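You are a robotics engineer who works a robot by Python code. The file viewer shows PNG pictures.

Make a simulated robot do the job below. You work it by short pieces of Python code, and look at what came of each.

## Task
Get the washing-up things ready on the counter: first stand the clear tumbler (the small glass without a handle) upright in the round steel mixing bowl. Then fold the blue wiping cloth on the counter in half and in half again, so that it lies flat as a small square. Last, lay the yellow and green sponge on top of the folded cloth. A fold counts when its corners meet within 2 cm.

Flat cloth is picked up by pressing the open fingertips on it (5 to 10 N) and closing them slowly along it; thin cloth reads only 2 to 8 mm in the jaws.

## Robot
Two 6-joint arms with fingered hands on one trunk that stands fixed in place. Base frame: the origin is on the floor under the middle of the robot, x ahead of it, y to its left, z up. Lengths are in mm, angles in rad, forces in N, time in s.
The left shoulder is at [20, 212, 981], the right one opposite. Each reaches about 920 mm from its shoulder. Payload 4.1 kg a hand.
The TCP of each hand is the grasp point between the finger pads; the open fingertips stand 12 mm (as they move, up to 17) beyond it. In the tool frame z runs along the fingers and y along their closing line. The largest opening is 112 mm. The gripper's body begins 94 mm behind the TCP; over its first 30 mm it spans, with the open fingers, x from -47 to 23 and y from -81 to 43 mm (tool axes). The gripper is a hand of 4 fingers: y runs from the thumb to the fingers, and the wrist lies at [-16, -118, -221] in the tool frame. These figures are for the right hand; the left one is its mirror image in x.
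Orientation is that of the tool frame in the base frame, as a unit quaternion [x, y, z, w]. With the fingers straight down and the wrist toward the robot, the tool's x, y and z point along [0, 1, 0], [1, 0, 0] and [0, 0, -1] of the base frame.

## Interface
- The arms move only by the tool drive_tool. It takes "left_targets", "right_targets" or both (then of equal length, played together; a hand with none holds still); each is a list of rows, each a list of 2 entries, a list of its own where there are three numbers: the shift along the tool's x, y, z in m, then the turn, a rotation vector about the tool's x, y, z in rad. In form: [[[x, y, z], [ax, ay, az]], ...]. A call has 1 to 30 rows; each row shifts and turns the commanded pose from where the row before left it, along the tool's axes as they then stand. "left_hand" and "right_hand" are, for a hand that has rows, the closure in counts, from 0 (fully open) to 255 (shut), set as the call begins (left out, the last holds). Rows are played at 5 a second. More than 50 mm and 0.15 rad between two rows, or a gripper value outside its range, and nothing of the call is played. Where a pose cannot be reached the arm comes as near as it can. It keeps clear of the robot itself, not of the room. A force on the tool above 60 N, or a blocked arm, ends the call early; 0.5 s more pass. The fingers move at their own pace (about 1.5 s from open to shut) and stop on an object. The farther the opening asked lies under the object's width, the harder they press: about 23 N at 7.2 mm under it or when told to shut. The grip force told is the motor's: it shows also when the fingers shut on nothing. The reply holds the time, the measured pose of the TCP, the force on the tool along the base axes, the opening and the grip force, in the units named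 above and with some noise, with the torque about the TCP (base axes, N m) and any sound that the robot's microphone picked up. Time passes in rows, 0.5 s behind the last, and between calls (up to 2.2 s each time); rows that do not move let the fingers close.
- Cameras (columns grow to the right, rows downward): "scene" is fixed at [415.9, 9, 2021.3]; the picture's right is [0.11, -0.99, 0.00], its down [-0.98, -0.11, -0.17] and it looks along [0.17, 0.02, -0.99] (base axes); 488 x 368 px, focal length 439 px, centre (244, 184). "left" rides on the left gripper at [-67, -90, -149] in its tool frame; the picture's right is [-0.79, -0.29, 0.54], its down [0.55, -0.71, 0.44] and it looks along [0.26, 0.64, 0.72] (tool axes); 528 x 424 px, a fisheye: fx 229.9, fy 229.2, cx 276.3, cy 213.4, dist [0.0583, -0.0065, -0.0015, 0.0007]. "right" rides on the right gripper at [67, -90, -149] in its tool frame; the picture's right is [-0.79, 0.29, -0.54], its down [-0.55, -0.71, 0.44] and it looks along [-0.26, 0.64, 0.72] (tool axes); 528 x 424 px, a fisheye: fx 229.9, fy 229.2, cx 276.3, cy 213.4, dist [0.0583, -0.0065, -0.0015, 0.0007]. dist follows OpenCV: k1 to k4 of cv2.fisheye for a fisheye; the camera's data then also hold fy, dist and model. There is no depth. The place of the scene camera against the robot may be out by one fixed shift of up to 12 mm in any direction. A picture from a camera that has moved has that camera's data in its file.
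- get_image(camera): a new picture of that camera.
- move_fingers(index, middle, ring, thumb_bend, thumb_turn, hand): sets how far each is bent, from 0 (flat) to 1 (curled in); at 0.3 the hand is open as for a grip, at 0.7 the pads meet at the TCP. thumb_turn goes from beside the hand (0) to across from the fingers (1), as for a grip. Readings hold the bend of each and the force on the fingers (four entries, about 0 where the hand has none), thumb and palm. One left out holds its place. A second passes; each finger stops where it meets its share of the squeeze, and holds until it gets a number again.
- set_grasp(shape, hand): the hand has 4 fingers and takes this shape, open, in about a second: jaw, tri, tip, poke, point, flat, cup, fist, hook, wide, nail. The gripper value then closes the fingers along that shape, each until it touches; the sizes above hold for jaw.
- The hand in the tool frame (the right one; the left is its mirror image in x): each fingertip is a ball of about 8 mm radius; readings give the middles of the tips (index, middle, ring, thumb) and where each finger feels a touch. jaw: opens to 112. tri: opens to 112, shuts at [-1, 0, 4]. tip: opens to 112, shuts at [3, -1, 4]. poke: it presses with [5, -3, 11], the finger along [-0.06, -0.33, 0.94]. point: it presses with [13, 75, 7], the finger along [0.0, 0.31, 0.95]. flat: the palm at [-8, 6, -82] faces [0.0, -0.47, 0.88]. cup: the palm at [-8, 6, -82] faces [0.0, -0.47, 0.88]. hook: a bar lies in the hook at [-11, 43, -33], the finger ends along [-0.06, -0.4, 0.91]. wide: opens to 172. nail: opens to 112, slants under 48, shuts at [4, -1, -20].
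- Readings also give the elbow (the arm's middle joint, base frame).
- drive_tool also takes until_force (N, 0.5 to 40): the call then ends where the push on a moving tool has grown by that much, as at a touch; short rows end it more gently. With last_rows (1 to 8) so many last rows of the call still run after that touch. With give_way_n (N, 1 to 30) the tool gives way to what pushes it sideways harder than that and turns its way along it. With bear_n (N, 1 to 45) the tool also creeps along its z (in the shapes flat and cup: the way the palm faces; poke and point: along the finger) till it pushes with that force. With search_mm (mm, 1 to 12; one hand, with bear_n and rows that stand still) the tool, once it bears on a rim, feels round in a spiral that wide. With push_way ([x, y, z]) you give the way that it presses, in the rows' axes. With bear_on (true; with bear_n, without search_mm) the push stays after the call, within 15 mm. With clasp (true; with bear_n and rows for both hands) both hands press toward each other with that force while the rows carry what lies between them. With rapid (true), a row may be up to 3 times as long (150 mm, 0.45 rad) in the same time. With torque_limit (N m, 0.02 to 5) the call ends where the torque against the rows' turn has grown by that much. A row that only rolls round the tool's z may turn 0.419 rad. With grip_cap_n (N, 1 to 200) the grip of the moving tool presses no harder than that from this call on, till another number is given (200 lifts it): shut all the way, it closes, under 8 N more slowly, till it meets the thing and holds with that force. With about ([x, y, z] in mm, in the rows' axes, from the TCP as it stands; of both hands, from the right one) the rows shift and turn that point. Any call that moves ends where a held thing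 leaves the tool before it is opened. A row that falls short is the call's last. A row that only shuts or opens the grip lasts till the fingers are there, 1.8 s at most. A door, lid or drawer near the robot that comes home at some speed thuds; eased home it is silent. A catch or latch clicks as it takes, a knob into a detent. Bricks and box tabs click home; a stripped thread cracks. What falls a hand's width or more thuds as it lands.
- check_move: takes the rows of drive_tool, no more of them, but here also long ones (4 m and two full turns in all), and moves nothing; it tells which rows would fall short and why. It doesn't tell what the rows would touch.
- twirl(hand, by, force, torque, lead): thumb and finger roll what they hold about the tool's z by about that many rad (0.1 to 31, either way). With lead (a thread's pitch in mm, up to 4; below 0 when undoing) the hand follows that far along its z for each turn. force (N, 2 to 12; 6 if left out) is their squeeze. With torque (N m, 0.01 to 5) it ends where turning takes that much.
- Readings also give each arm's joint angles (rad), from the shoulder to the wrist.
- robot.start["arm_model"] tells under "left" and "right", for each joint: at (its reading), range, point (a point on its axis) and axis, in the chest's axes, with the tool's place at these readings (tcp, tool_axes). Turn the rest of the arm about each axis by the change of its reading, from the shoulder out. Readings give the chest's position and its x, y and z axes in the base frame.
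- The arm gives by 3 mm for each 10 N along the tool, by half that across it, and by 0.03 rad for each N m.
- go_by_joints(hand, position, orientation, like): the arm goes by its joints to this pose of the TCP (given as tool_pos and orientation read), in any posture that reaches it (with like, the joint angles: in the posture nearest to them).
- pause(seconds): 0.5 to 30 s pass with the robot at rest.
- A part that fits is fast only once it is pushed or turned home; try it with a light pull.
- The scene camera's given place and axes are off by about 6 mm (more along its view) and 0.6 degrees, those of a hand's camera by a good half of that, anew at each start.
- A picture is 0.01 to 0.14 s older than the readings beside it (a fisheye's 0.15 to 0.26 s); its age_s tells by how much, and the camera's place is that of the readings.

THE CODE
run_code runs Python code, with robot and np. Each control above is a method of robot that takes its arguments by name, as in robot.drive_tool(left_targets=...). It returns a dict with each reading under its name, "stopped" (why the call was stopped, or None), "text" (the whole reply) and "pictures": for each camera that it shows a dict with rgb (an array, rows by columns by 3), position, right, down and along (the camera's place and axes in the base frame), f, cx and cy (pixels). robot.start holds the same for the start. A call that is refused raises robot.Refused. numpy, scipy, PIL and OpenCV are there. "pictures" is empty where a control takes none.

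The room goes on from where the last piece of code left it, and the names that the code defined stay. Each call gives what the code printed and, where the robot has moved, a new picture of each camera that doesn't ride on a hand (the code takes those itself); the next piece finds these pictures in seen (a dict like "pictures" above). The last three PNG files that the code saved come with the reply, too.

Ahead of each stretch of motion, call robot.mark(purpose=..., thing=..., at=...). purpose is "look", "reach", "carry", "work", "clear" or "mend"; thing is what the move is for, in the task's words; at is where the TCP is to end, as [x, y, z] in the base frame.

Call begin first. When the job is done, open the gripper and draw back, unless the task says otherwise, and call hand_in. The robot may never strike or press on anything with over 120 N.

Request:
begin()

```text
The code runs in /workdir/runs/start0.
t: 0.0
left_tool_pos: [418.3, 328.1, 1181.5]
left_orientation: [0.646, 0.763, 0.0, 0.0]
left_wrist_force: [-0.1, 0.7, -0.2]
left_ft_torque: [0.04, 0.05, 0.0]
left_gripper_width: 111.6
left_finger_force: 0.0
left_shape: jaw
left_bend: [0.3, 0.3, 0.3, 0.3, 0.97]
left_finger forces: [0.0, 0.0, 0.0, 0.0, 0.0, 0.0]
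left_fingertips: [[-11.2, 63.5, 3.1], [10.5, 63.7, 3.3], [33.8, 63.6, 0.1], [-0.4, -63.7, 2.2]]
left_joint angles: [-0.314, -0.113, 0.0, 1.728, -0.654, 1.068, 0.552]
left_elbow: [16.9, 341.5, 1327.2]
right_tool_pos: [504.3, -145.7, 1152.8]
right_orientation: [0.644, 0.765, -0.001, 0.001]
right_wrist_force: [0.1, -0.3, -0.4]
right_ft_torque: [0.04, -0.02, -0.01]
right_gripper_width: 111.5
right_finger_force: 0.0
right_shape: jaw
right_bend: [0.3, 0.3, 0.3, 0.3, 0.97]
right_finger forces: [0.1, 0.0, 0.1, 0.0, 0.0, 0.0]
right_fingertips: [[11.8, 62.6, 4.1], [-11.0, 64.8, 3.6], [-33.9, 64.2, 0.1], [-0.7, -63.8, 1.7]]
right_joint angles: [-0.545, 0.206, 0.0, 1.604, -0.606, 0.941, 0.527]
right_elbow: [116.4, -278.0, 1336.3]
chest position: [-0.0, 0.3, 980.7]
chest axes: [[1.0, 0.0, 0.0], [0.0, 1.0, 0.0], [0.0, 0.0, 1.0]]
at 0 s; pictures: scene
```

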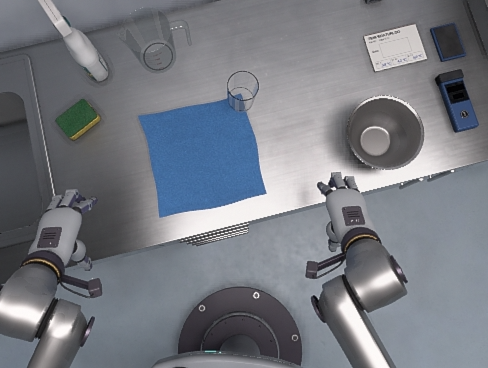

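```python
import numpy as np, cv2, json
from PIL import Image
print(robot.start.keys())
for k,v in robot.start.items():
    if k not in ('pictures','text'): print(k, v)
P={}
for c in ['scene','left','right']:
    r=robot.get_image(camera=c)
    p=r['pictures'][c]; P[c]=p
    print(c,{k:v for k,v in p.items() if k!='rgb'})
    im=Image.fromarray(p['rgb']); s=3 if c=='scene' else 2
    im.resize((im.width*s,im.height*s),Image.LANCZOS).save(f'{c}0.png')
```

```text
dict_keys(['stopped', 'text', 't', 'left_tool_pos', 'left_orientation', 'left_wrist_force', 'left_ft_torque', 'left_gripper_width', 'left_finger_force', 'left_shape', 'left_bend', 'left_finger forces', 'left_fingertips', 'left_joint angles', 'left_elbow', 'right_tool_pos', 'right_orientation', 'right_wrist_force', 'right_ft_torque', 'right_gripper_width', 'right_finger_force', 'right_shape', 'right_bend', 'right_finger forces', 'right_fingertips', 'right_joint angles', 'right_elbow', 'chest position', 'chest axes', 'pictures', 'arm_model'])
stopped None
t 0.0
left_tool_pos [418.3, 328.1, 1181.5]
left_orientation [0.646, 0.763, 0.0, 0.0]
left_wrist_force [-0.1, 0.7, -0.2]
left_ft_torque [0.04, 0.05, 0.0]
left_gripper_width 111.6
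left_finger_force 0.0
left_shape jaw
left_bend [0.3, 0.3, 0.3, 0.3, 0.97]
left_finger forces [0.0, 0.0, 0.0, 0.0, 0.0, 0.0]
left_fingertips [[-11.2, 63.5, 3.1], [10.5, 63.7, 3.3], [33.8, 63.6, 0.1], [-0.4, -63.7, 2.2]]
left_joint angles [-0.314, -0.113, 0.0, 1.728, -0.654, 1.068, 0.552]
left_elbow [16.9, 341.5, 1327.2]
right_tool_pos [504.3, -145.7, 1152.8]
right_orientation [0.644, 0.765, -0.001, 0.001]
right_wrist_force [0.1, -0.3, -0.4]
right_ft_torque [0.04, -0.02, -0.01]
right_gripper_width 111.5
right_finger_force 0.0
right_shape jaw
right_bend [0.3, 0.3, 0.3, 0.3, 0.97]
right_finger forces [0.1, 0.0, 0.1, 0.0, 0.0, 0.0]
right_fingertips [[11.8, 62.6, 4.1], [-11.0, 64.8, 3.6], [-33.9, 64.2, 0.1], [-0.7, -63.8, 1.7]]
right_joint angles [-0.545, 0.206, 0.0, 1.604, -0.606, 0.941, 0.527]
right_elbow [116.4, -278.0, 1336.3]
chest position [-0.0, 0.3, 980.7]
chest axes [[1.0, 0.0, 0.0], [0.0, 1.0, 0.0], [0.0, 0.0, 1.0]]
arm_model {'left': {'at': [-0.31346, -0.11292, 0.0, 1.72718, -0.65467, 1.06814, 0.55135], 'range': [[-2.25147, 2.25147], [-1.46608, 2.05949], [0.0, 0.0], [0.03491, 2.56563], [-2.86234, 2.86234], [-2.00713, 2.00713], [-3.00197, 3.00197]], 'point': [[20.0, 156.6, -151.4], [20.0, 211.9, 0.0], [8.0, 253.6, 102.9], [14.5, 341.8, 350.7], [101.4, 326.5, 390.7], [299.7, 325.3, 422.8], [341.3, 332.4, 366.9]], 'axis': [[0.0, 0.3429, 0.9394], [0.3083, 0.8936, -0.3262], [0.0, 0.0, 0.0], [0.3083, 0.8936, -0.3262], [-0.9504, 0.3043, -0.0647], [0.2698, 0.9098, 0.3154], [-0.5935, -0.1008, 0.7985]], 'slides': [False, False, False, False, False, False, False], 'tcp': [419.1, 328.9, 201.5], 'tool_axes': [[-0.1674, 0.9859, 0.0001], [0.9859, 0.1674, 0.0002], [0.0002, 0.0001, -1.0]]}, 'right': {'at': [-0.54489, 0.20647, 0.0, 1.60448, -0.60633, 0.94038, 0.52779], 'range': [[-2.25147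, 2.25147], [-1.46608, 2.05949], [0.0, 0.0], [0.03491, 2.56563], [-2.86234, 2.86234], [-2.00713, 2.00713], [-3.00197, 3.00197]], 'point': [[20.0, -156.6, -151.4], [20.0, -211.9, 0.0], [39.6, -238.3, 106.7], [115.6, -279.8, 355.1], [197.7, -237.9, 385.2], [390.2, -181.1, 394.5], [431.7, -174.0, 338.6]], 'axis': [[0.0, 0.3429, -0.9394], [-0.5183, 0.8033, 0.2932], [0.0, 0.0, 0.0], [-0.5183, 0.8033, 0.2932], [0.8307, 0.5544, -0.0507], [-0.5418, 0.784, -0.3031], [0.5933, 0.1013, -0.7986]], 'slides': [False, False, False, False, False, False, False], 'tcp': [503.9, -144.9, 173.2], 'tool_axes': [[-0.1682, 0.9858, 0.0001], [0.9858, 0.1682, 0.0001], [0.0001, 0.0001, -1.0]]}}
scene {'position': array([ 415.9,    9. , 2021.3]), 'right': array([ 0.113 , -0.9936,  0.    ]), 'down': array([-0.979 , -0.1113, -0.1709]), 'along': array([ 0.1698,  0.0193, -0.9853]), 'f': 439.2, 'cx': 244.0, 'cy': 184.0, 'age_s': 0.025}
left {'position': array([ 342.6,  248.6, 1331.8]), 'right': array([-0.1507, -0.8287, -0.5391]), 'down': array([-0.7917,  0.4278, -0.4363]), 'along': array([ 0.5921,  0.3611, -0.7204]), 'f': 229.9, 'cx': 276.3, 'cy': 213.4, 'fy': 229.2, 'dist': array([ 0.0583, -0.0065, -0.0015,  0.0007]), 'model': 'fisheye', 'age_s': 0.234}
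right {'position': array([ 404.5,  -95.6, 1302.5]), 'right': array([ 0.4166, -0.7318,  0.5394]), 'down': array([-0.6065, -0.6657, -0.4348]), 'along': array([ 0.6772, -0.146 , -0.7212]), 'f': 229.9, 'cx': 276.3, 'cy': 213.4, 'fy': 229.2, 'dist': array([ 0.0583, -0.0065, -0.0015,  0.0007]), 'model': 'fisheye', 'age_s': 0.202}
at 0 s; pictures: scene0.png, left0.png, right0.png
```

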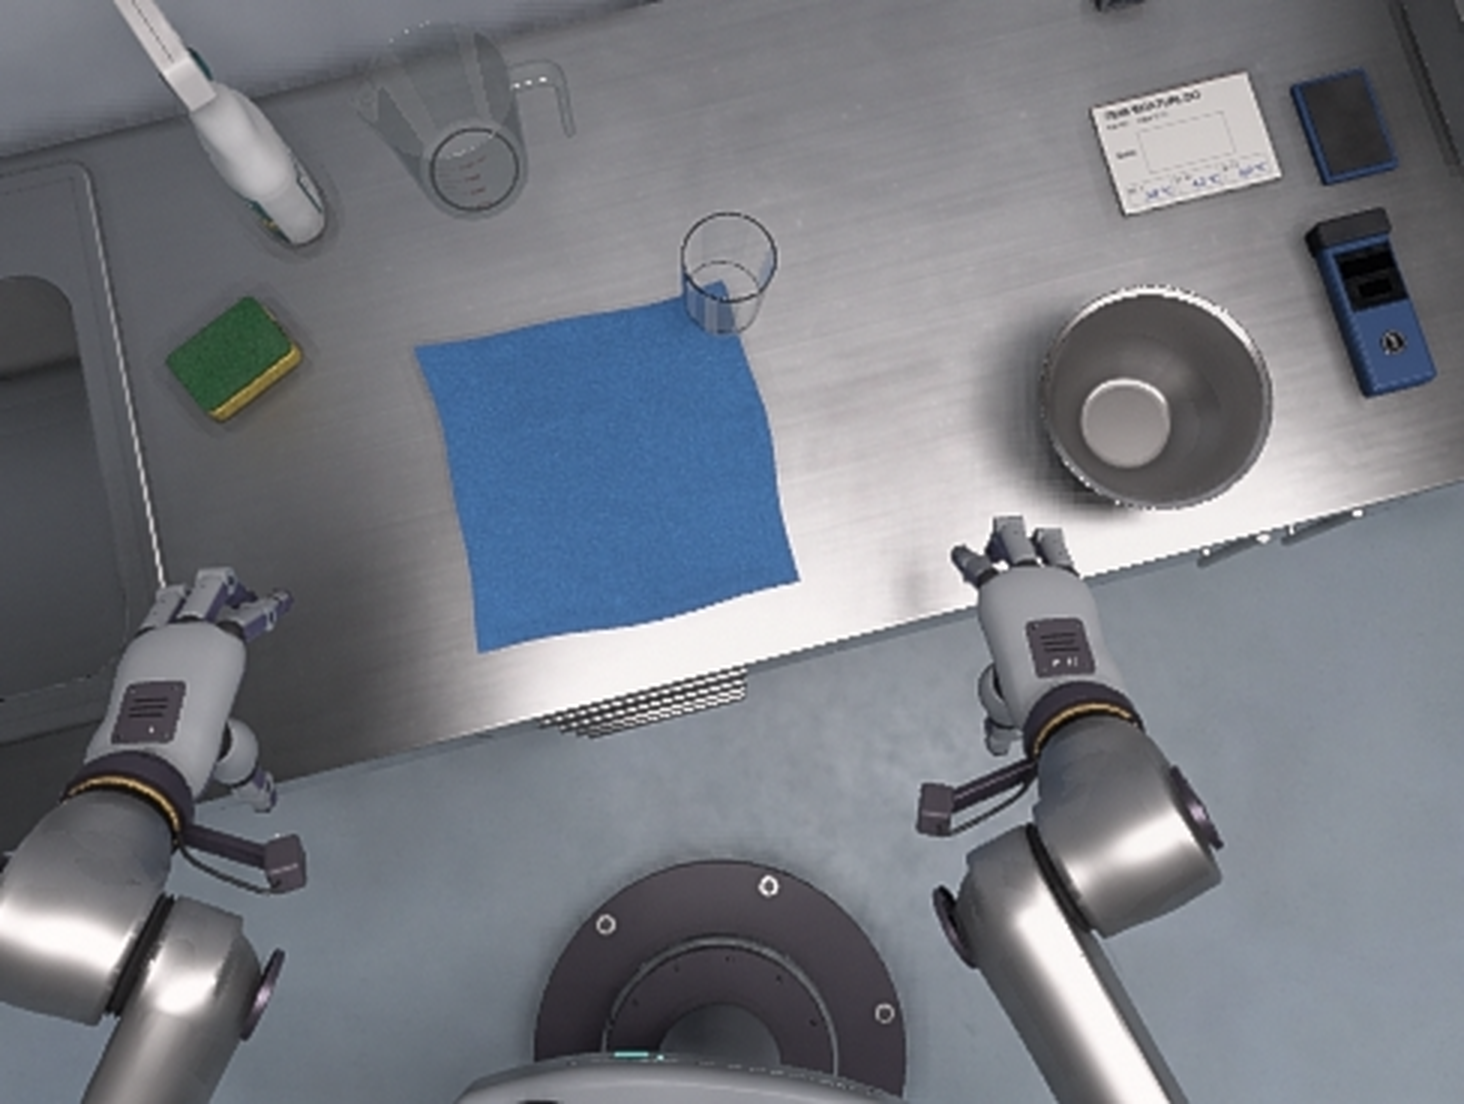

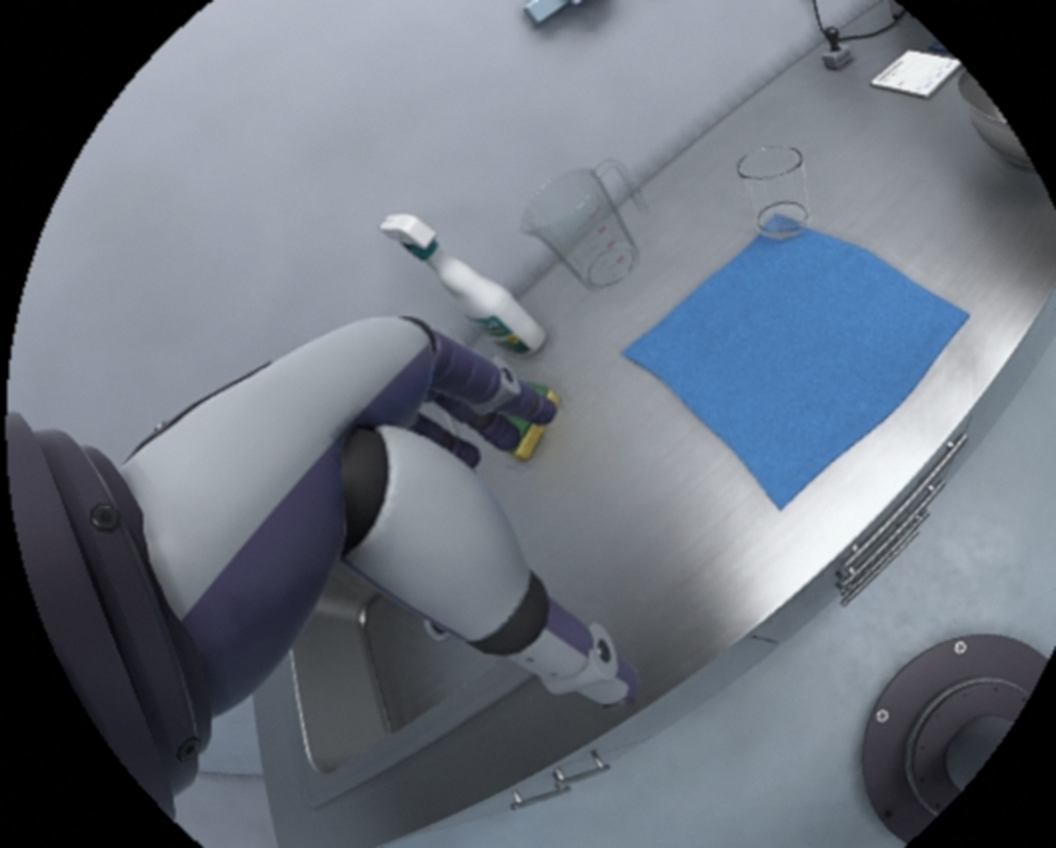

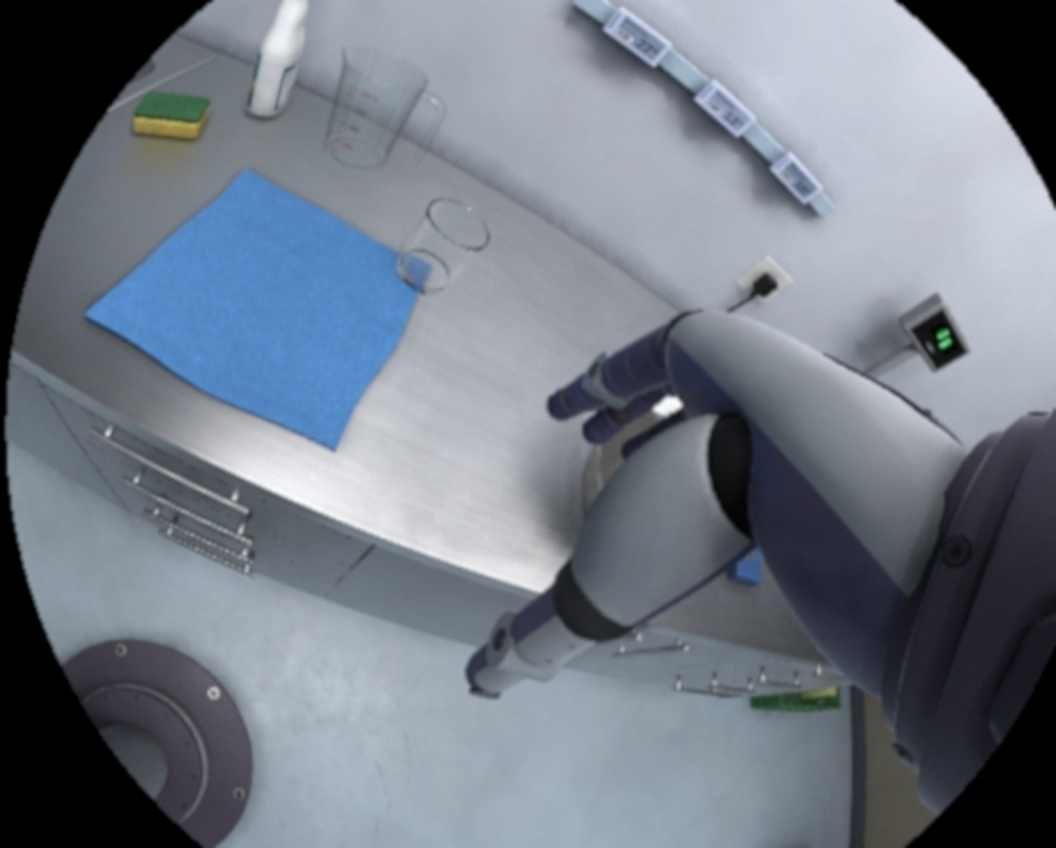

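```python
from scipy.spatial.transform import Rotation as Rot
from scipy.optimize import least_squares
def ray(p,u,v):
    x=(u-p['cx'])/p['f']; y=(v-p['cy'])/p.get('fy',p['f'])
    if p.get('model')=='fisheye':
        td=np.hypot(x,y); k=p['dist']; t=td
        for _ in range(20):
            f=t*(1+k[0]*t**2+k[1]*t**4+k[2]*t**6+k[3]*t**8)-td
            df=1+3*k[0]*t**2+5*k[1]*t**4+7*k[2]*t**6+9*k[3]*t**8
            t-=f/df
        d=np.array([np.sin(t)*x/td,np.sin(t)*y/td,np.cos(t)])
    else: d=np.array([x,y,1.]); d/=np.linalg.norm(d)
    return d[0]*np.array(p['right'])+d[1]*np.array(p['down'])+d[2]*np.array(p['along'])
def proj(p,X):
    X=np.asarray(X,float); d=X-p['position']
    x=d@p['right']; y=d@p['down']; z=d@p['along']
    if p.get('model')=='fisheye':
        r=np.hypot(x,y); t=np.arctan2(r,z); k=p['dist']
        td=t*(1+k[0]*t**2+k[1]*t**4+k[2]*t**6+k[3]*t**8)
        return np.stack([p['cx']+p['f']*td*x/r,p['cy']+p['fy']*td*y/r],-1)
    return np.stack([p['cx']+p['f']*x/z,p['cy']+p['f']*y/z],-1)
def onz(p,u,v,z):
    d=ray(p,u,v); return p['position']+d*(z-p['position'][2])/d[2]
def tri(obs):
    A=np.zeros((3,3));b=np.zeros(3)
    for p,u,v in obs:
        d=ray(p,u,v);M=np.eye(3)-np.outer(d,d);A+=M;b+=M@p['position']
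    X=np.linalg.solve(A,b)
    return X,[np.round(proj(p,X)-[u,v],1) for p,u,v in obs]
def crop(p,box,s,name=None,pts=None,grid=10):
    im=Image.fromarray(p['rgb']).crop(box); im=im.resize((im.width*s,im.height*s),Image.BICUBIC)
    a=np.array(im)
    if grid:
        for u in range((box[0]//grid+1)*grid,box[2],grid):
            cv2.line(a,((u-box[0])*s,0),((u-box[0])*s,8),(255,255,0),1); cv2.putText(a,str(u),((u-box[0])*s-10,20),0,0.35,(255,255,0),1)
        for v in range((box[1]//grid+1)*grid,box[3],grid):
            cv2.line(a,(0,(v-box[1])*s),(8,(v-box[1])*s),(255,255,0),1); cv2.putText(a,str(v),(10,(v-box[1])*s+4),0,0.35,(255,255,0),1)
    if pts is not None:
        for q in np.atleast_2d(proj(p,pts)):
            cv2.circle(a,(int(round((q[0]-box[0])*s)),int(round((q[1]-box[1])*s))),1,(255,0,0),-1)
    if name: Image.fromarray(a).save(name)
    return a
np.set_printoptions(precision=1,suppress=True)
S,L,R=P['scene'],P['left'],P['right']
obs={'FL':[(415/3,348/3),(622/2,353/2),(247/2,168/2)],
'FR':[(722/3,281/3),(777/2,212/2),(432/2,264/2)],
'NR':[(800/3,580/3),(970/2,316/2),(336/2,450/2)],
'NL':[(478/3,653/3),(781/2,510/2),(85/2,317/2)],
'gtop':[(729/3,257/3),(770/2,163/2),(458/2,224/2)],
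'gbot':[(722/3,298/3),(783/2,220/2),(423/2,271/2)]}
for k,o in obs.items():
    print(k,tri([(S,*o[0]),(L,*o[1]),(R,*o[2])]), 'LR',tri([(L,*o[1]),(R,*o[2])])[0])
crop(S,(200,55,290,135),10,'a.png');crop(L,(350,55,440,135),10,'b.png');crop(R,(175,85,265,165),10,'c.png');
```

```text
FL (array([755. , 339.7, 903.4]), [array([-3.7,  1. ]), array([ 1.4, -1.9]), array([1.2, 1.3])]) LR [753.7 345.3 903. ]
FR (array([845.7,  70.5, 909.1]), [array([-1.4,  1.2]), array([-0.7, -0.2]), array([1.8, 0.8])]) LR [836.   72.2 915.7]
NR (array([582.7, -27.1, 896.2]), [array([-1.5,  3.4]), array([-2.4, -1.4]), array([3.7, 0.7])]) LR [573.  -23.3 906. ]
NL (array([487.5, 244.2, 900.8]), [array([-3.8,  3.6]), array([ 0.8, -3.3]), array([3.5, 0.6])]) LR [481.7 248.2 903.3]
gtop (array([835.9,  63. , 991.2]), [array([-1.5,  0.9]), array([-0.4, -0. ]), array([1.9, 0.7])]) LR [828.1  64.9 995.5]
gbot (array([831.5,  70.1, 903.6]), [array([-1.8,  1.3]), array([-0.6, -0.2]), array([2.3, 0.9])]) LR [820.8  72.5 911.1]
at 0 s; pictures: a.png, b.png, c.png
```

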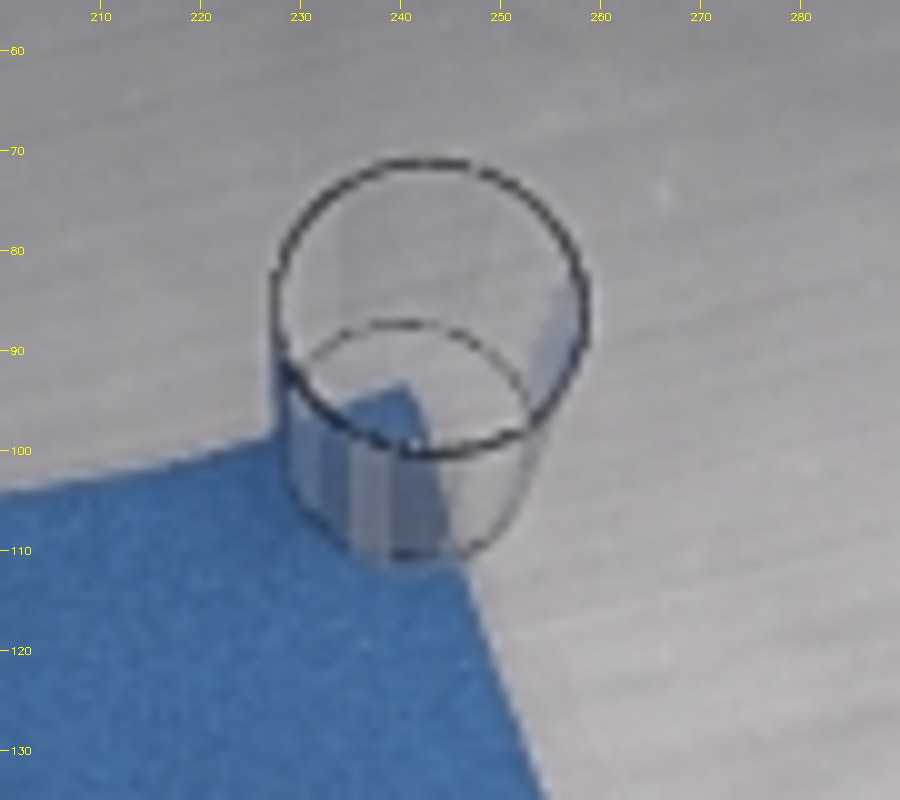

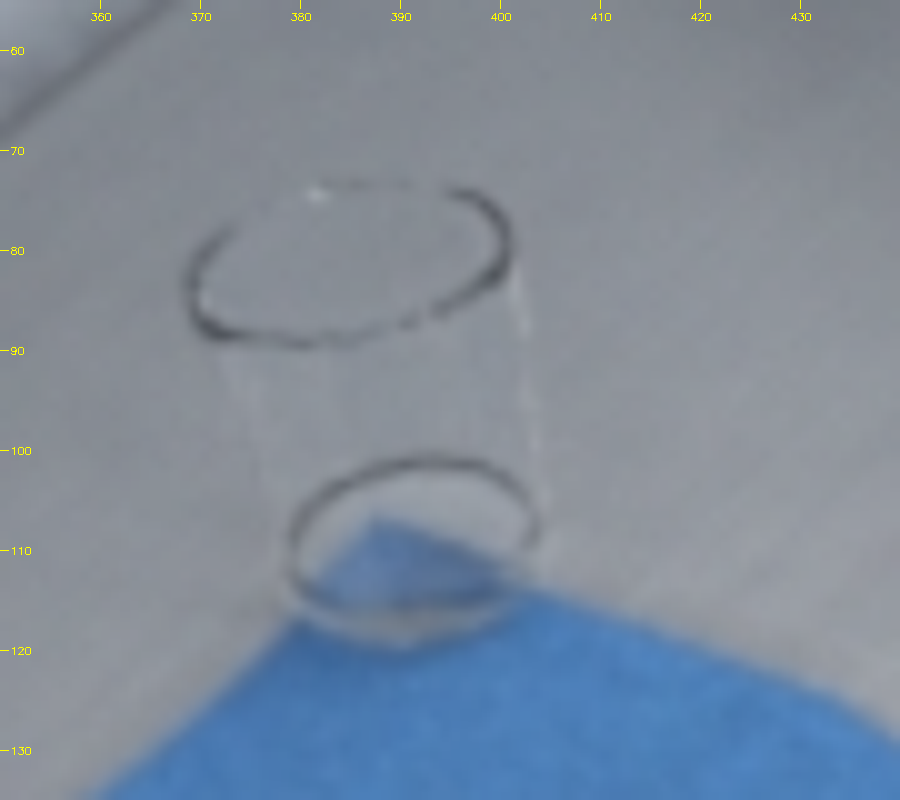

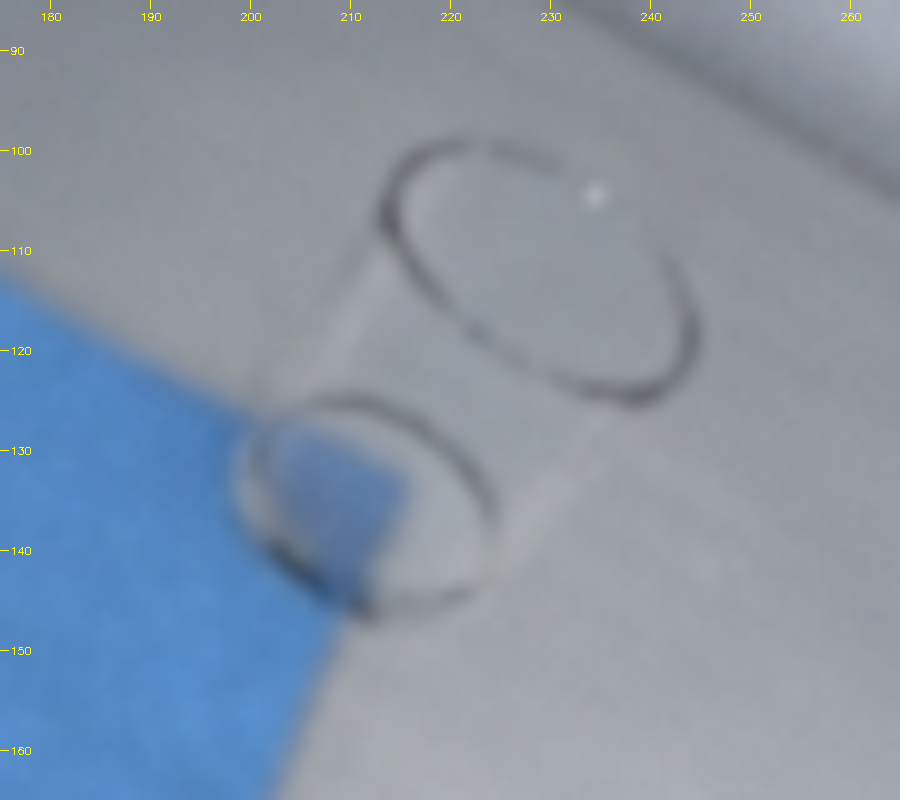

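```python
st=robot.start
def pose(r,h): return np.array(r[h+'_tool_pos'],float),Rot.from_quat(r[h+'_orientation']).as_matrix()
def tips(r,h):
    p,M=pose(r,h); return p+np.array(r[h+'_fingertips'])@M.T
tl,tr=tips(st,'left'),tips(st,'right')
a=crop(S,(20,175,120,285),7,pts=tl);b=crop(S,(290,160,390,270),7,pts=tr)
Image.fromarray(np.hstack([a,b])).save('a.png')
a=crop(L,(210,170,340,370),5,pts=tl);b=crop(R,(215,170,345,370),5,pts=tr)
Image.fromarray(np.hstack([a,b])).save('b.png')
a=crop(S,(45,88,115,148),10);b=crop(R,(55,30,125,90),10)
Image.fromarray(np.hstack([a,b])).save('c.png')
print(proj(S,[0,0,0]),proj(S,[0,0,50]))
```

```text
[235.3 356.3] [235.1 358.8]
at 0 s; pictures: a.png, b.png, c.png
```

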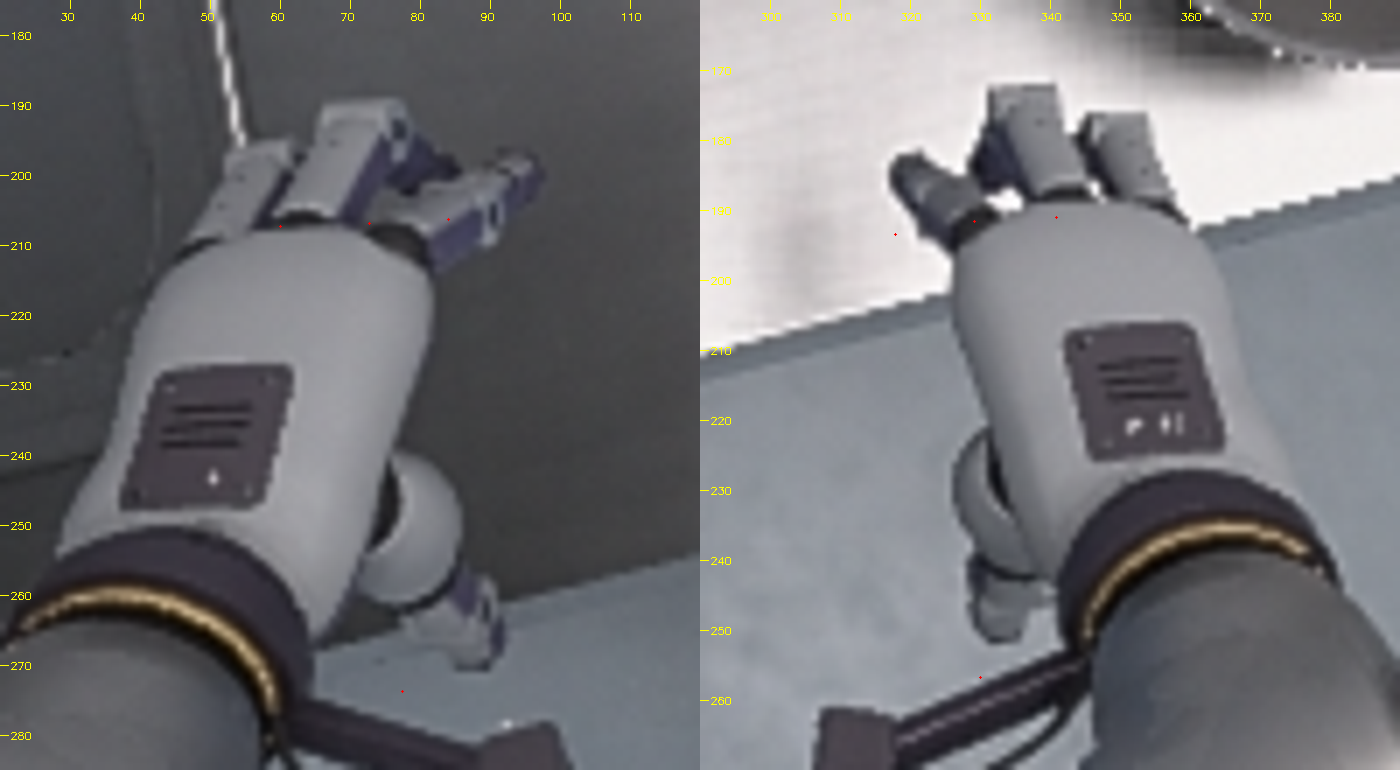

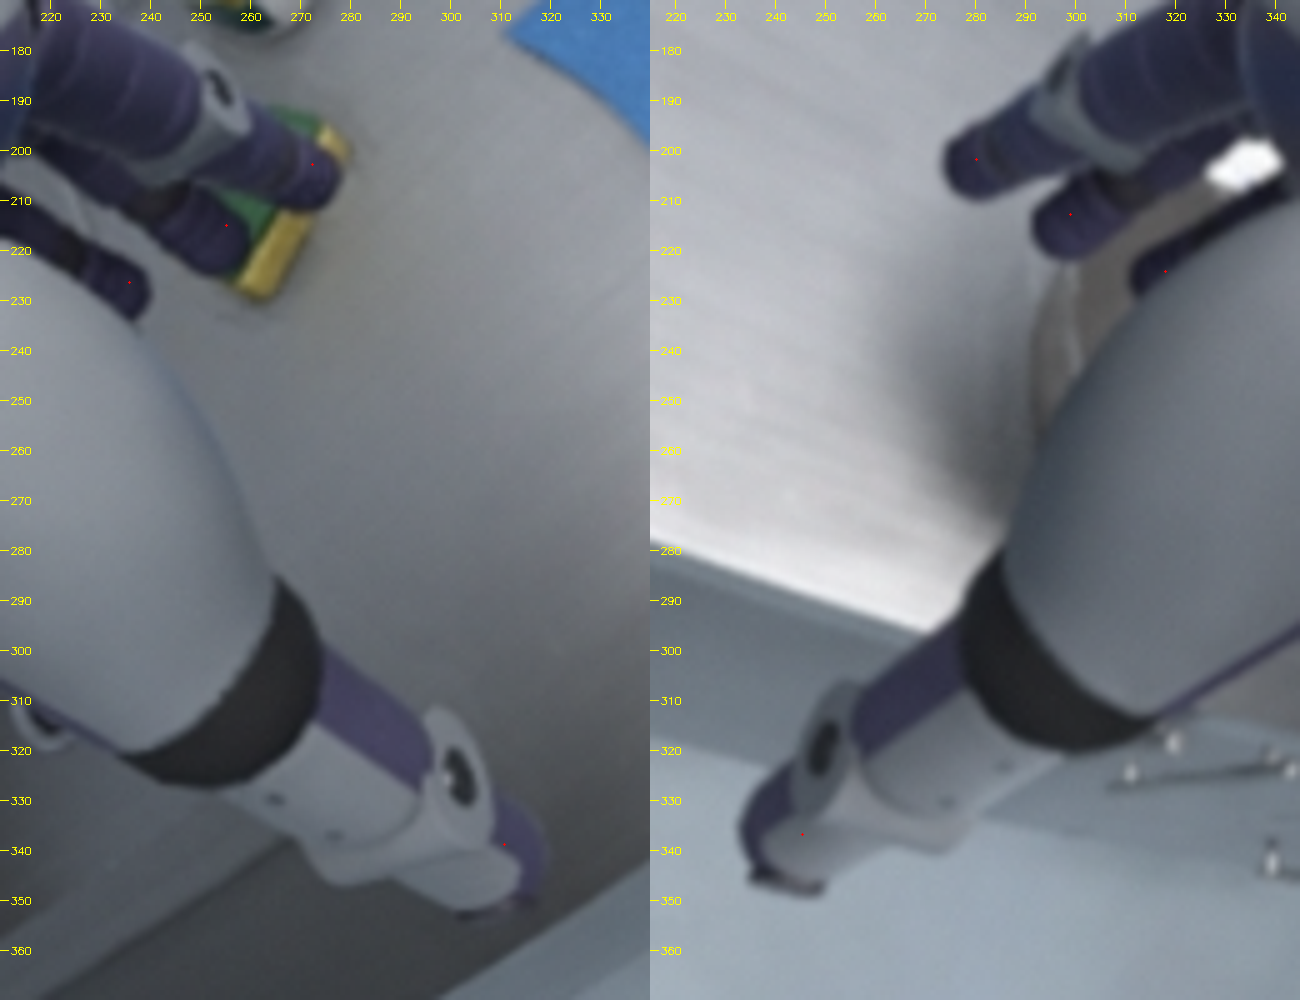

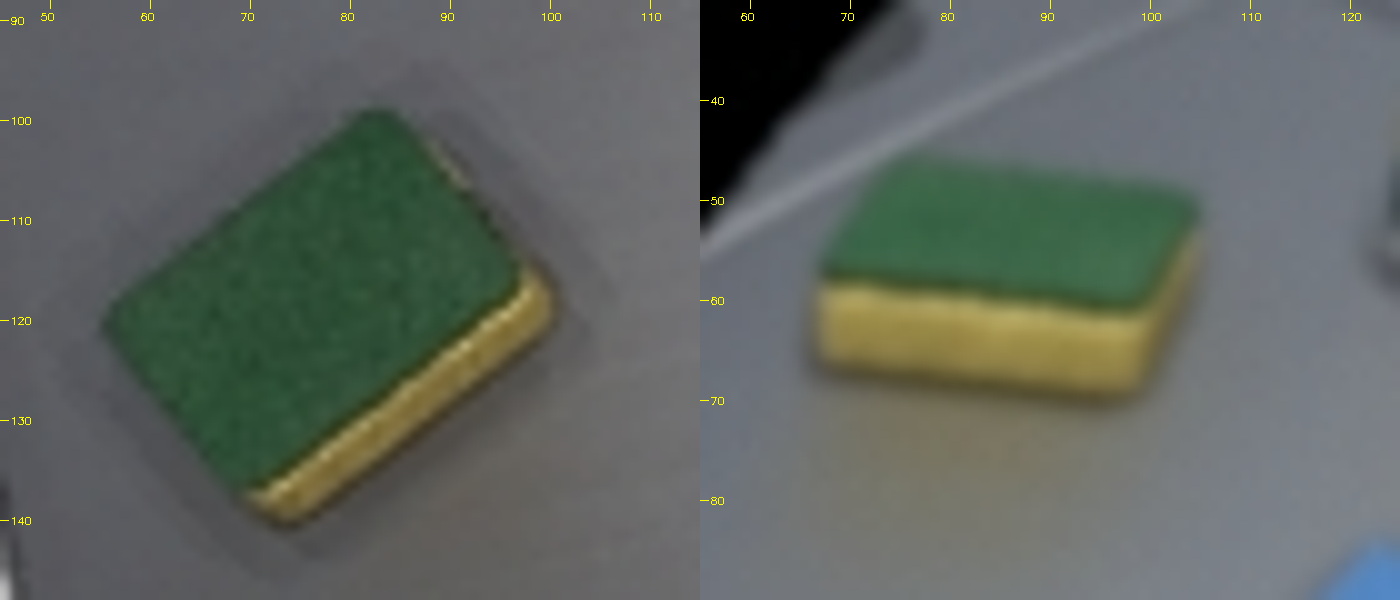

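```python
def tile(p,cs,s=14,w=9):
    return np.hstack([crop(p,(int(u)-w,int(v)-w,int(u)+w,int(v)+w),s,grid=5) for u,v in cs])
rows=[]
for i,p in enumerate([S,L,R]):
    rows.append(tile(p,[obs[k][i] for k in ['FL','FR','NR','NL']]))
Image.fromarray(np.vstack(rows)).save('a.png')
bS=[(605/3,924/3),(768/3,885/3),(884/3,1013/3)];bL=[(441,358),(480,324)];bR=[(60.5,325),(107,346),(119,396.5)]
a=tile(S,bS+[(95,287),(311,270)]);b=tile(L,bL+bL+bL[:1]);c=tile(R,bR+bR[:2])
Image.fromarray(np.vstack([a,b,c])).save('b.png')
a=crop(S,(335,15,488,180),5);b=crop(L,(425,15,528,97),10)
Image.fromarray(np.hstack([a[:820],b])).save('c.png')
```

```text
at 0 s; pictures: a.png, b.png, c.png
```

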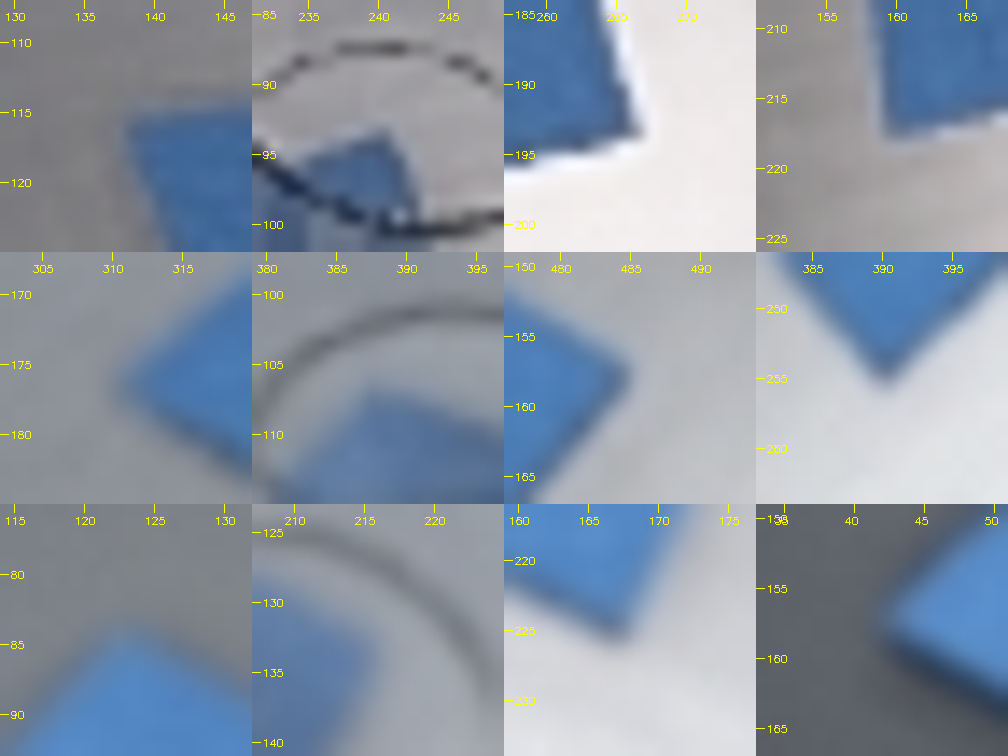

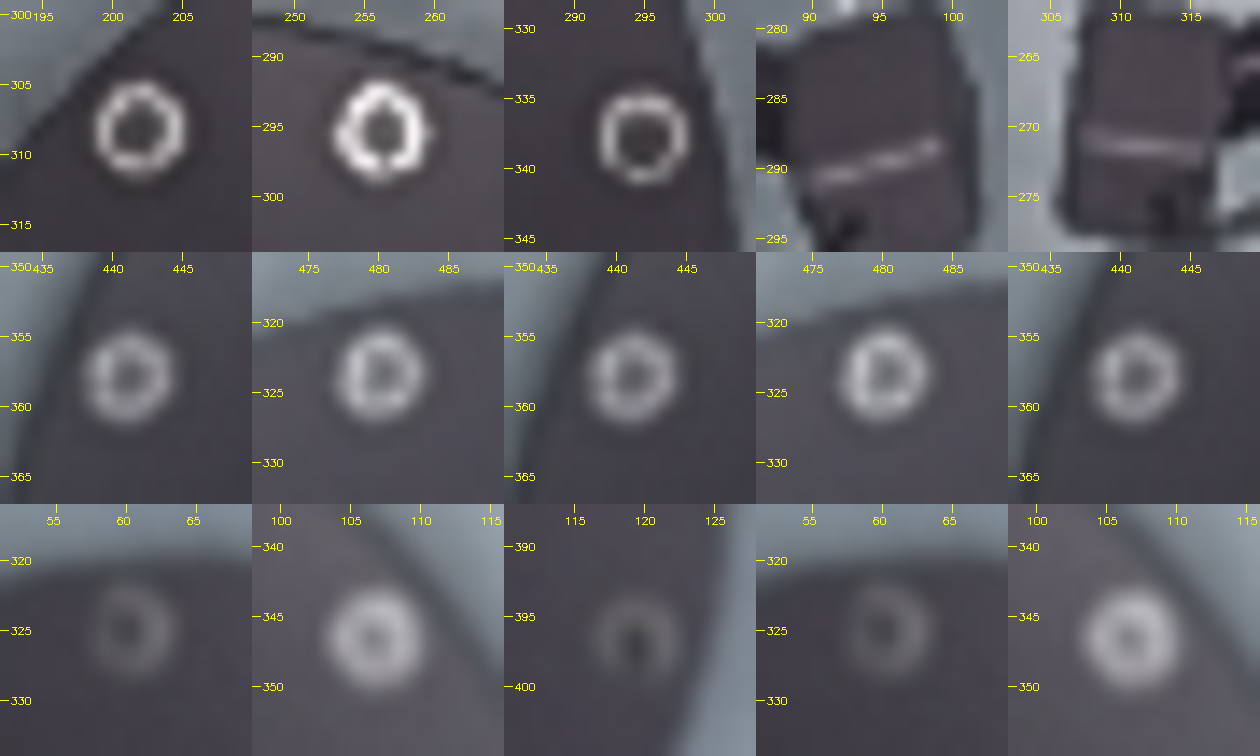

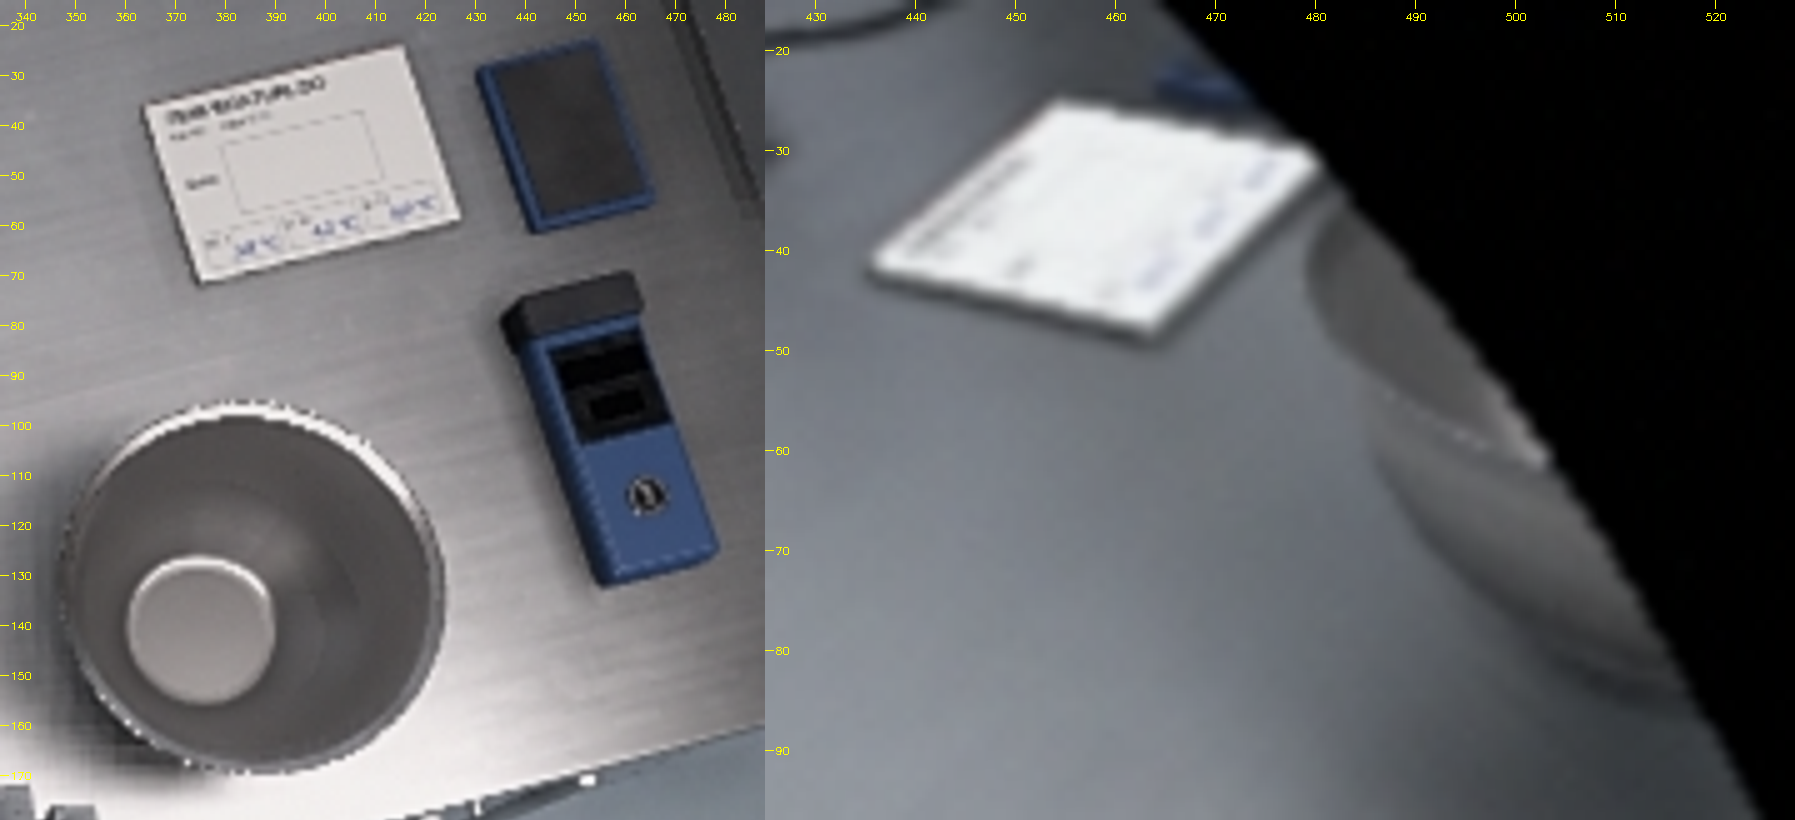

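```python
def corr(p,c):
    # c: 3 shift (camera axes, mm), 3 rot (camera axes)
    q=dict(p); M=np.stack([p['right'],p['down'],p['along']],1)
    U,_,V=np.linalg.svd(M);M=U@V
    q['position']=p['position']+M@c[:3]; M2=M@Rot.from_rotvec(c[3:]).as_matrix()
    q['right'],q['down'],q['along']=M2.T
    return q
O={'FL':{'scene':(137.9,115.6),'left':(310.5,176.6),'right':(123,83.6)},
'FR':{'scene':(240.8,93.2),'left':(387.7,106.3),'right':(216.2,132.8)},
'NR':{'scene':(266.8,193.6),'left':(485.4,157.6),'right':(167.8,226.2)},
'NL':{'scene':(159.3,217.9),'left':(390.2,255.6),'right':(42,157.5)},
'gtop':{'scene':(243,85.8),'left':(384.9,81.3),'right':(229,112.2)},
'gbot':{'scene':(240.6,99),'left':(391.3,108.4),'right':(212.7,135.3)},
'p1':{'scene':(363.6,36),'left':(435,41.5)},'p2':{'scene':(375,71.5),'left':(463.8,48.5)},'p3':{'scene':(415.5,24),'left':(454,25)},
'b0':{'scene':(201.9,308.2),'left':(441.1,357.9)},
'b1':{'scene':(256.2,295.4),'left':(480.2,323.8),'right':(60.5,325.1)},
}
Ob={0:{'scene':(201.9,308.2),'left':(441.1,357.9),'right':(60.5,325.1)},1:{'scene':(256.2,295.4),'left':(480.2,323.8),'right':(106.8,346.6)},2:{'scene':(294.9,337.8),'right':(119.3,396.7)}}
del O['b0'],O['b1']
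known=[('left',tl[0],(271,205),1.2),('left',tl[1],(252.5,217.5),1.2),('left',tl[2],(233.5,228),1.5),('left',tl[3],(308,341.5),2.5),
('right',tr[0],(280.7,203),1.2),('right',tr[1],(298.5,214.8),1.2),('right',tr[2],(317.7,225),1.5),('right',tr[3],(244,337),2.5),
('scene',tl[0],(93.5,200.5),1.5),('scene',tr[0],(321,186),1.5),('scene',tl[3],(87.5,265.5),2),('scene',tr[3],(332.5,247),2)]
names=list(O); cams=['scene','left','right']
def unpack(x):
    C={c:x[6*i:6*i+6]*[1,1,1,.001,.001,.001] for i,c in enumerate(cams)}
    X={n:x[22+3*i:25+3*i] for i,n in enumerate(names)}
    return C,X,x[18:22]
def res(x):
    C,X,(zc,rb,ab,zb)=unpack(x); Q={c:corr(P[c],C[c]) for c in cams}; r=[]
    for n in names:
        for c,uv in O[n].items(): r+=list((proj(Q[c],X[n])-uv)/0.5)
    for n in ['FL','FR','NR','NL']: r.append((X[n][2]-zc)/0.7)
    for n in ['p1','p2','p3']: r.append((X[n][2]-zc-2)/2)
    r+=list((X['gtop']-X['gbot'])[:2]/2)
    for i,o in Ob.items():
        a=np.radians(ab-60*i)
        for c,uv in o.items(): r+=list((proj(Q[c],[rb*np.cos(a),rb*np.sin(a),zb])-uv)/0.5)
    for c,Xk,uv,s in known: r+=list((proj(Q[c],Xk)-uv)/s)
    r+=list(C['scene'][:3]/9)+list(C['scene'][3:]/0.008)
    for c in cams[1:]: r+=list(C[c][:3]/2.5)+list(C[c][3:]/0.005)
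    return np.array(r)
x0=np.concatenate([np.zeros(18),[903,250,45,30]]+[tri([(P[c],*uv) for c,uv in O[n].items()])[0] for n in names])
sol=least_squares(res,x0); C,X,ex=unpack(sol.x)
print(sol.cost,len(sol.fun),ex); print(sol.fun)
sd=np.sqrt(np.diag(np.linalg.inv(sol.jac.T@sol.jac)))
for c in cams: print(c,C[c]*[1,1,1,1000,1000,1000])
for i,n in enumerate(names): print(n,X[n],sd[22+3*i:25+3*i])
```

```text
20.95022950891199 115 [913.2 243.6  48.8  54.5]
[-0.4 -0.3 -0.1 -0.7 -0.6  0.9  0.1 -1.1 -0.1  1.6  0.1  0.9  0.2  0.6
  0.4 -0.6 -0.2 -0.7 -0.   0.   0.1 -0.3 -0.3 -0.1 -0.6  0.5  0.2  0.4
 -0.5 -1.   0.9 -0.7  0.4  0.7  1.   0.  -0.1  0.1  0.  -0.3  0.1  0.9
 -0.8 -1.1 -0.1 -0.4  0.5  0.5  0.1  0.7 -0.4 -0.1 -0.2 -0.9  0.3  1.3
 -2.4  0.4  0.  -0.  -0.  -0.4 -0.6  0.1  0.3 -0.5 -0.2  0.1  0.1 -0.5
  0.2  0.2  0.1 -0.7 -0.2  0.5 -0.3  0.1  0.2  0.   0.2 -0.3  0.3  0.5
 -0.4  0.1  0.3  0.6  0.1 -0.4  0.  -0.3 -0.2  0.1  0.2  0.2  0.1 -0.6
  0.5 -2.4 -1.3 -0.5  1.3  0.7 -0.7  0.4  0.2  0.2  0.1  0.2 -0.4 -0.7
  0.4 -0.6 -0.2]
scene [ -5.8   4.6 -21.5 -10.2  -3.7  10.1]
left [ 1.9 -1.7  1.   1.2  0.8  0.7]
right [ 0.5 -1.1 -1.7  1.8 -2.9 -1.2]
FL [744.9 340.9 913.2] [2.6 1.8 2.5]
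FR [836.4  73.1 913.7] [3.  1.3 2.4]
NR [569.7 -22.9 912.9] [1.7 0.9 2.4]
NL [479.1 246.6 913.1] [1.4 1.1 2.4]
gtop [ 820.6   65.7 1001.6] [2.8 1.2 2.3]
gbot [817.9  70.5 918.5] [2.9 1.3 2.8]
p1 [1032.5 -245.1  914.7] [4.2 2.6 2.9]
p2 [ 932.1 -282.7  913.5] [3.7 2.5 2.9]
p3 [1082.4 -384.7  915.8] [4.6 3.2 3. ]
at 0 s; pictures: none, as the robot has not moved
```

```python
Q={c:corr(P[c],C[c]) for c in cams}; Sc,Lc,Rc=Q['scene'],Q['left'],Q['right']
def circ(c,r,n=60):
    a=np.linspace(0,2*np.pi,n,endpoint=False); return np.array(c)+np.stack([r*np.cos(a),r*np.sin(a),0*a],1)
def fitc(pts):
    s=least_squares(lambda x:np.hypot(pts[:,0]-x[0],pts[:,1]-x[1])-x[2],[*pts[:,:2].mean(0),40]);return s.x
bb=[(360.5,141),(390,140.5),(375,126),(375.3,155.6)]
rim=[(346.8,132),(424,133),(384,94.5),(386,169.8),(358,106),(412,106),(413,159.5)]
print('bottom',fitc(np.array([onz(Sc,*q,915) for q in bb])))
for z in [980,990,1000,1010,1020]: print(z,fitc(np.array([onz(Sc,*q,z) for q in rim])))
print('glass top',fitc(np.array([onz(Sc,*q,1001) for q in [(227,85),(259.2,86),(243,70.7),(243,101)]])))
print('glass bot',fitc(np.array([onz(Sc,*q,915) for q in [(228,100),(254,98.5),(240,87),(241,112.2)]])))
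spS=[(54.5,120),(83,97.7),(98,115.5),(69.5,138)];spR=[(74.5,45),(106,49.5),(99,59),(66.5,56)]
for a,b in zip(spS,spR): print(tri([(Sc,*a),(Rc,*b)]), onz(Sc,*a,943))
cb=fitc(np.array([onz(Sc,*q,1005) for q in rim]))
a=crop(Lc,(445,15,528,97),10,pts=np.vstack([circ([cb[0],cb[1],1005],cb[2])]))
b=crop(Rc,(265,180,365,303),7,pts=np.vstack([circ([cb[0],cb[1],1005],cb[2])]))
Image.fromarray(np.hstack([a,b[:820]])).save('a.png')
# top-down rectified view
def ortho(p,z,xr=(400,1000),yr=(-400,600),s=1.5,name=None,pts=None):
    xs=np.arange(xr[1],xr[0],-1/s); ys=np.arange(yr[1],yr[0],-1/s)
    G=np.stack(list(np.meshgrid(xs,ys,indexing='ij'))+[np.full((len(xs),len(ys)),z)],-1)
    uv=proj(p,G).astype(np.float32)-0.5
    a=cv2.remap(p['rgb'],uv[...,0],uv[...,1],cv2.INTER_CUBIC)
    raw=a.copy()
    for x in range((xr[0]//50+1)*50,xr[1],50):
        for y in range((yr[0]//50+1)*50,yr[1],50):
            cv2.drawMarker(a,(int((yr[1]-y)*s),int((xr[1]-x)*s)),(255,255,0),cv2.MARKER_CROSS,5,1)
        cv2.putText(a,str(x),(2,int((xr[1]-x)*s)+4),0,0.4,(255,255,0),1)
    for y in range((yr[0]//50+1)*50,yr[1],50): cv2.putText(a,str(y),(int((yr[1]-y)*s)-12,12),0,0.4,(255,255,0),1)
    if pts is not None:
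        for q in np.atleast_2d(pts): cv2.circle(a,(int((yr[1]-q[1])*s),int((xr[1]-q[0])*s)),3,(255,0,0),-1)
    if name: Image.fromarray(a).save(name)
    return a
ortho(Sc,913,xr=(300,1100),yr=(-500,700),s=1.2,name='b.png');
```

```text
bottom [ 739.8 -293.5   39.5]
980 [ 746.3 -300.2   96. ]
990 [ 743.1 -297.2   95.1]
1000 [ 739.9 -294.2   94.2]
1010 [ 736.7 -291.3   93.3]
1020 [ 733.5 -288.3   92.4]
glass top [821.7  64.9  39.9]
glass bot [816.8  70.6  35.2]
(array([703.2, 546.8, 941.1]), [array([ 0.2, -0.3]), array([-0.4,  0. ])]) [701.8 546.2 943. ]
(array([772.5, 483.9, 937.3]), [array([ 0.3, -0.4]), array([-0.5,  0. ])]) [769.4 482.2 943. ]
(array([724.8, 434.9, 944.4]), [array([-0. ,  0.1]), array([ 0.1, -0. ])]) [725.4 435.3 943. ]
(array([658.9, 499.3, 942.3]), [array([ 0.1, -0.3]), array([-0.3,  0. ])]) [658.  499.2 943. ]
at 0 s; pictures: a.png, b.png
```

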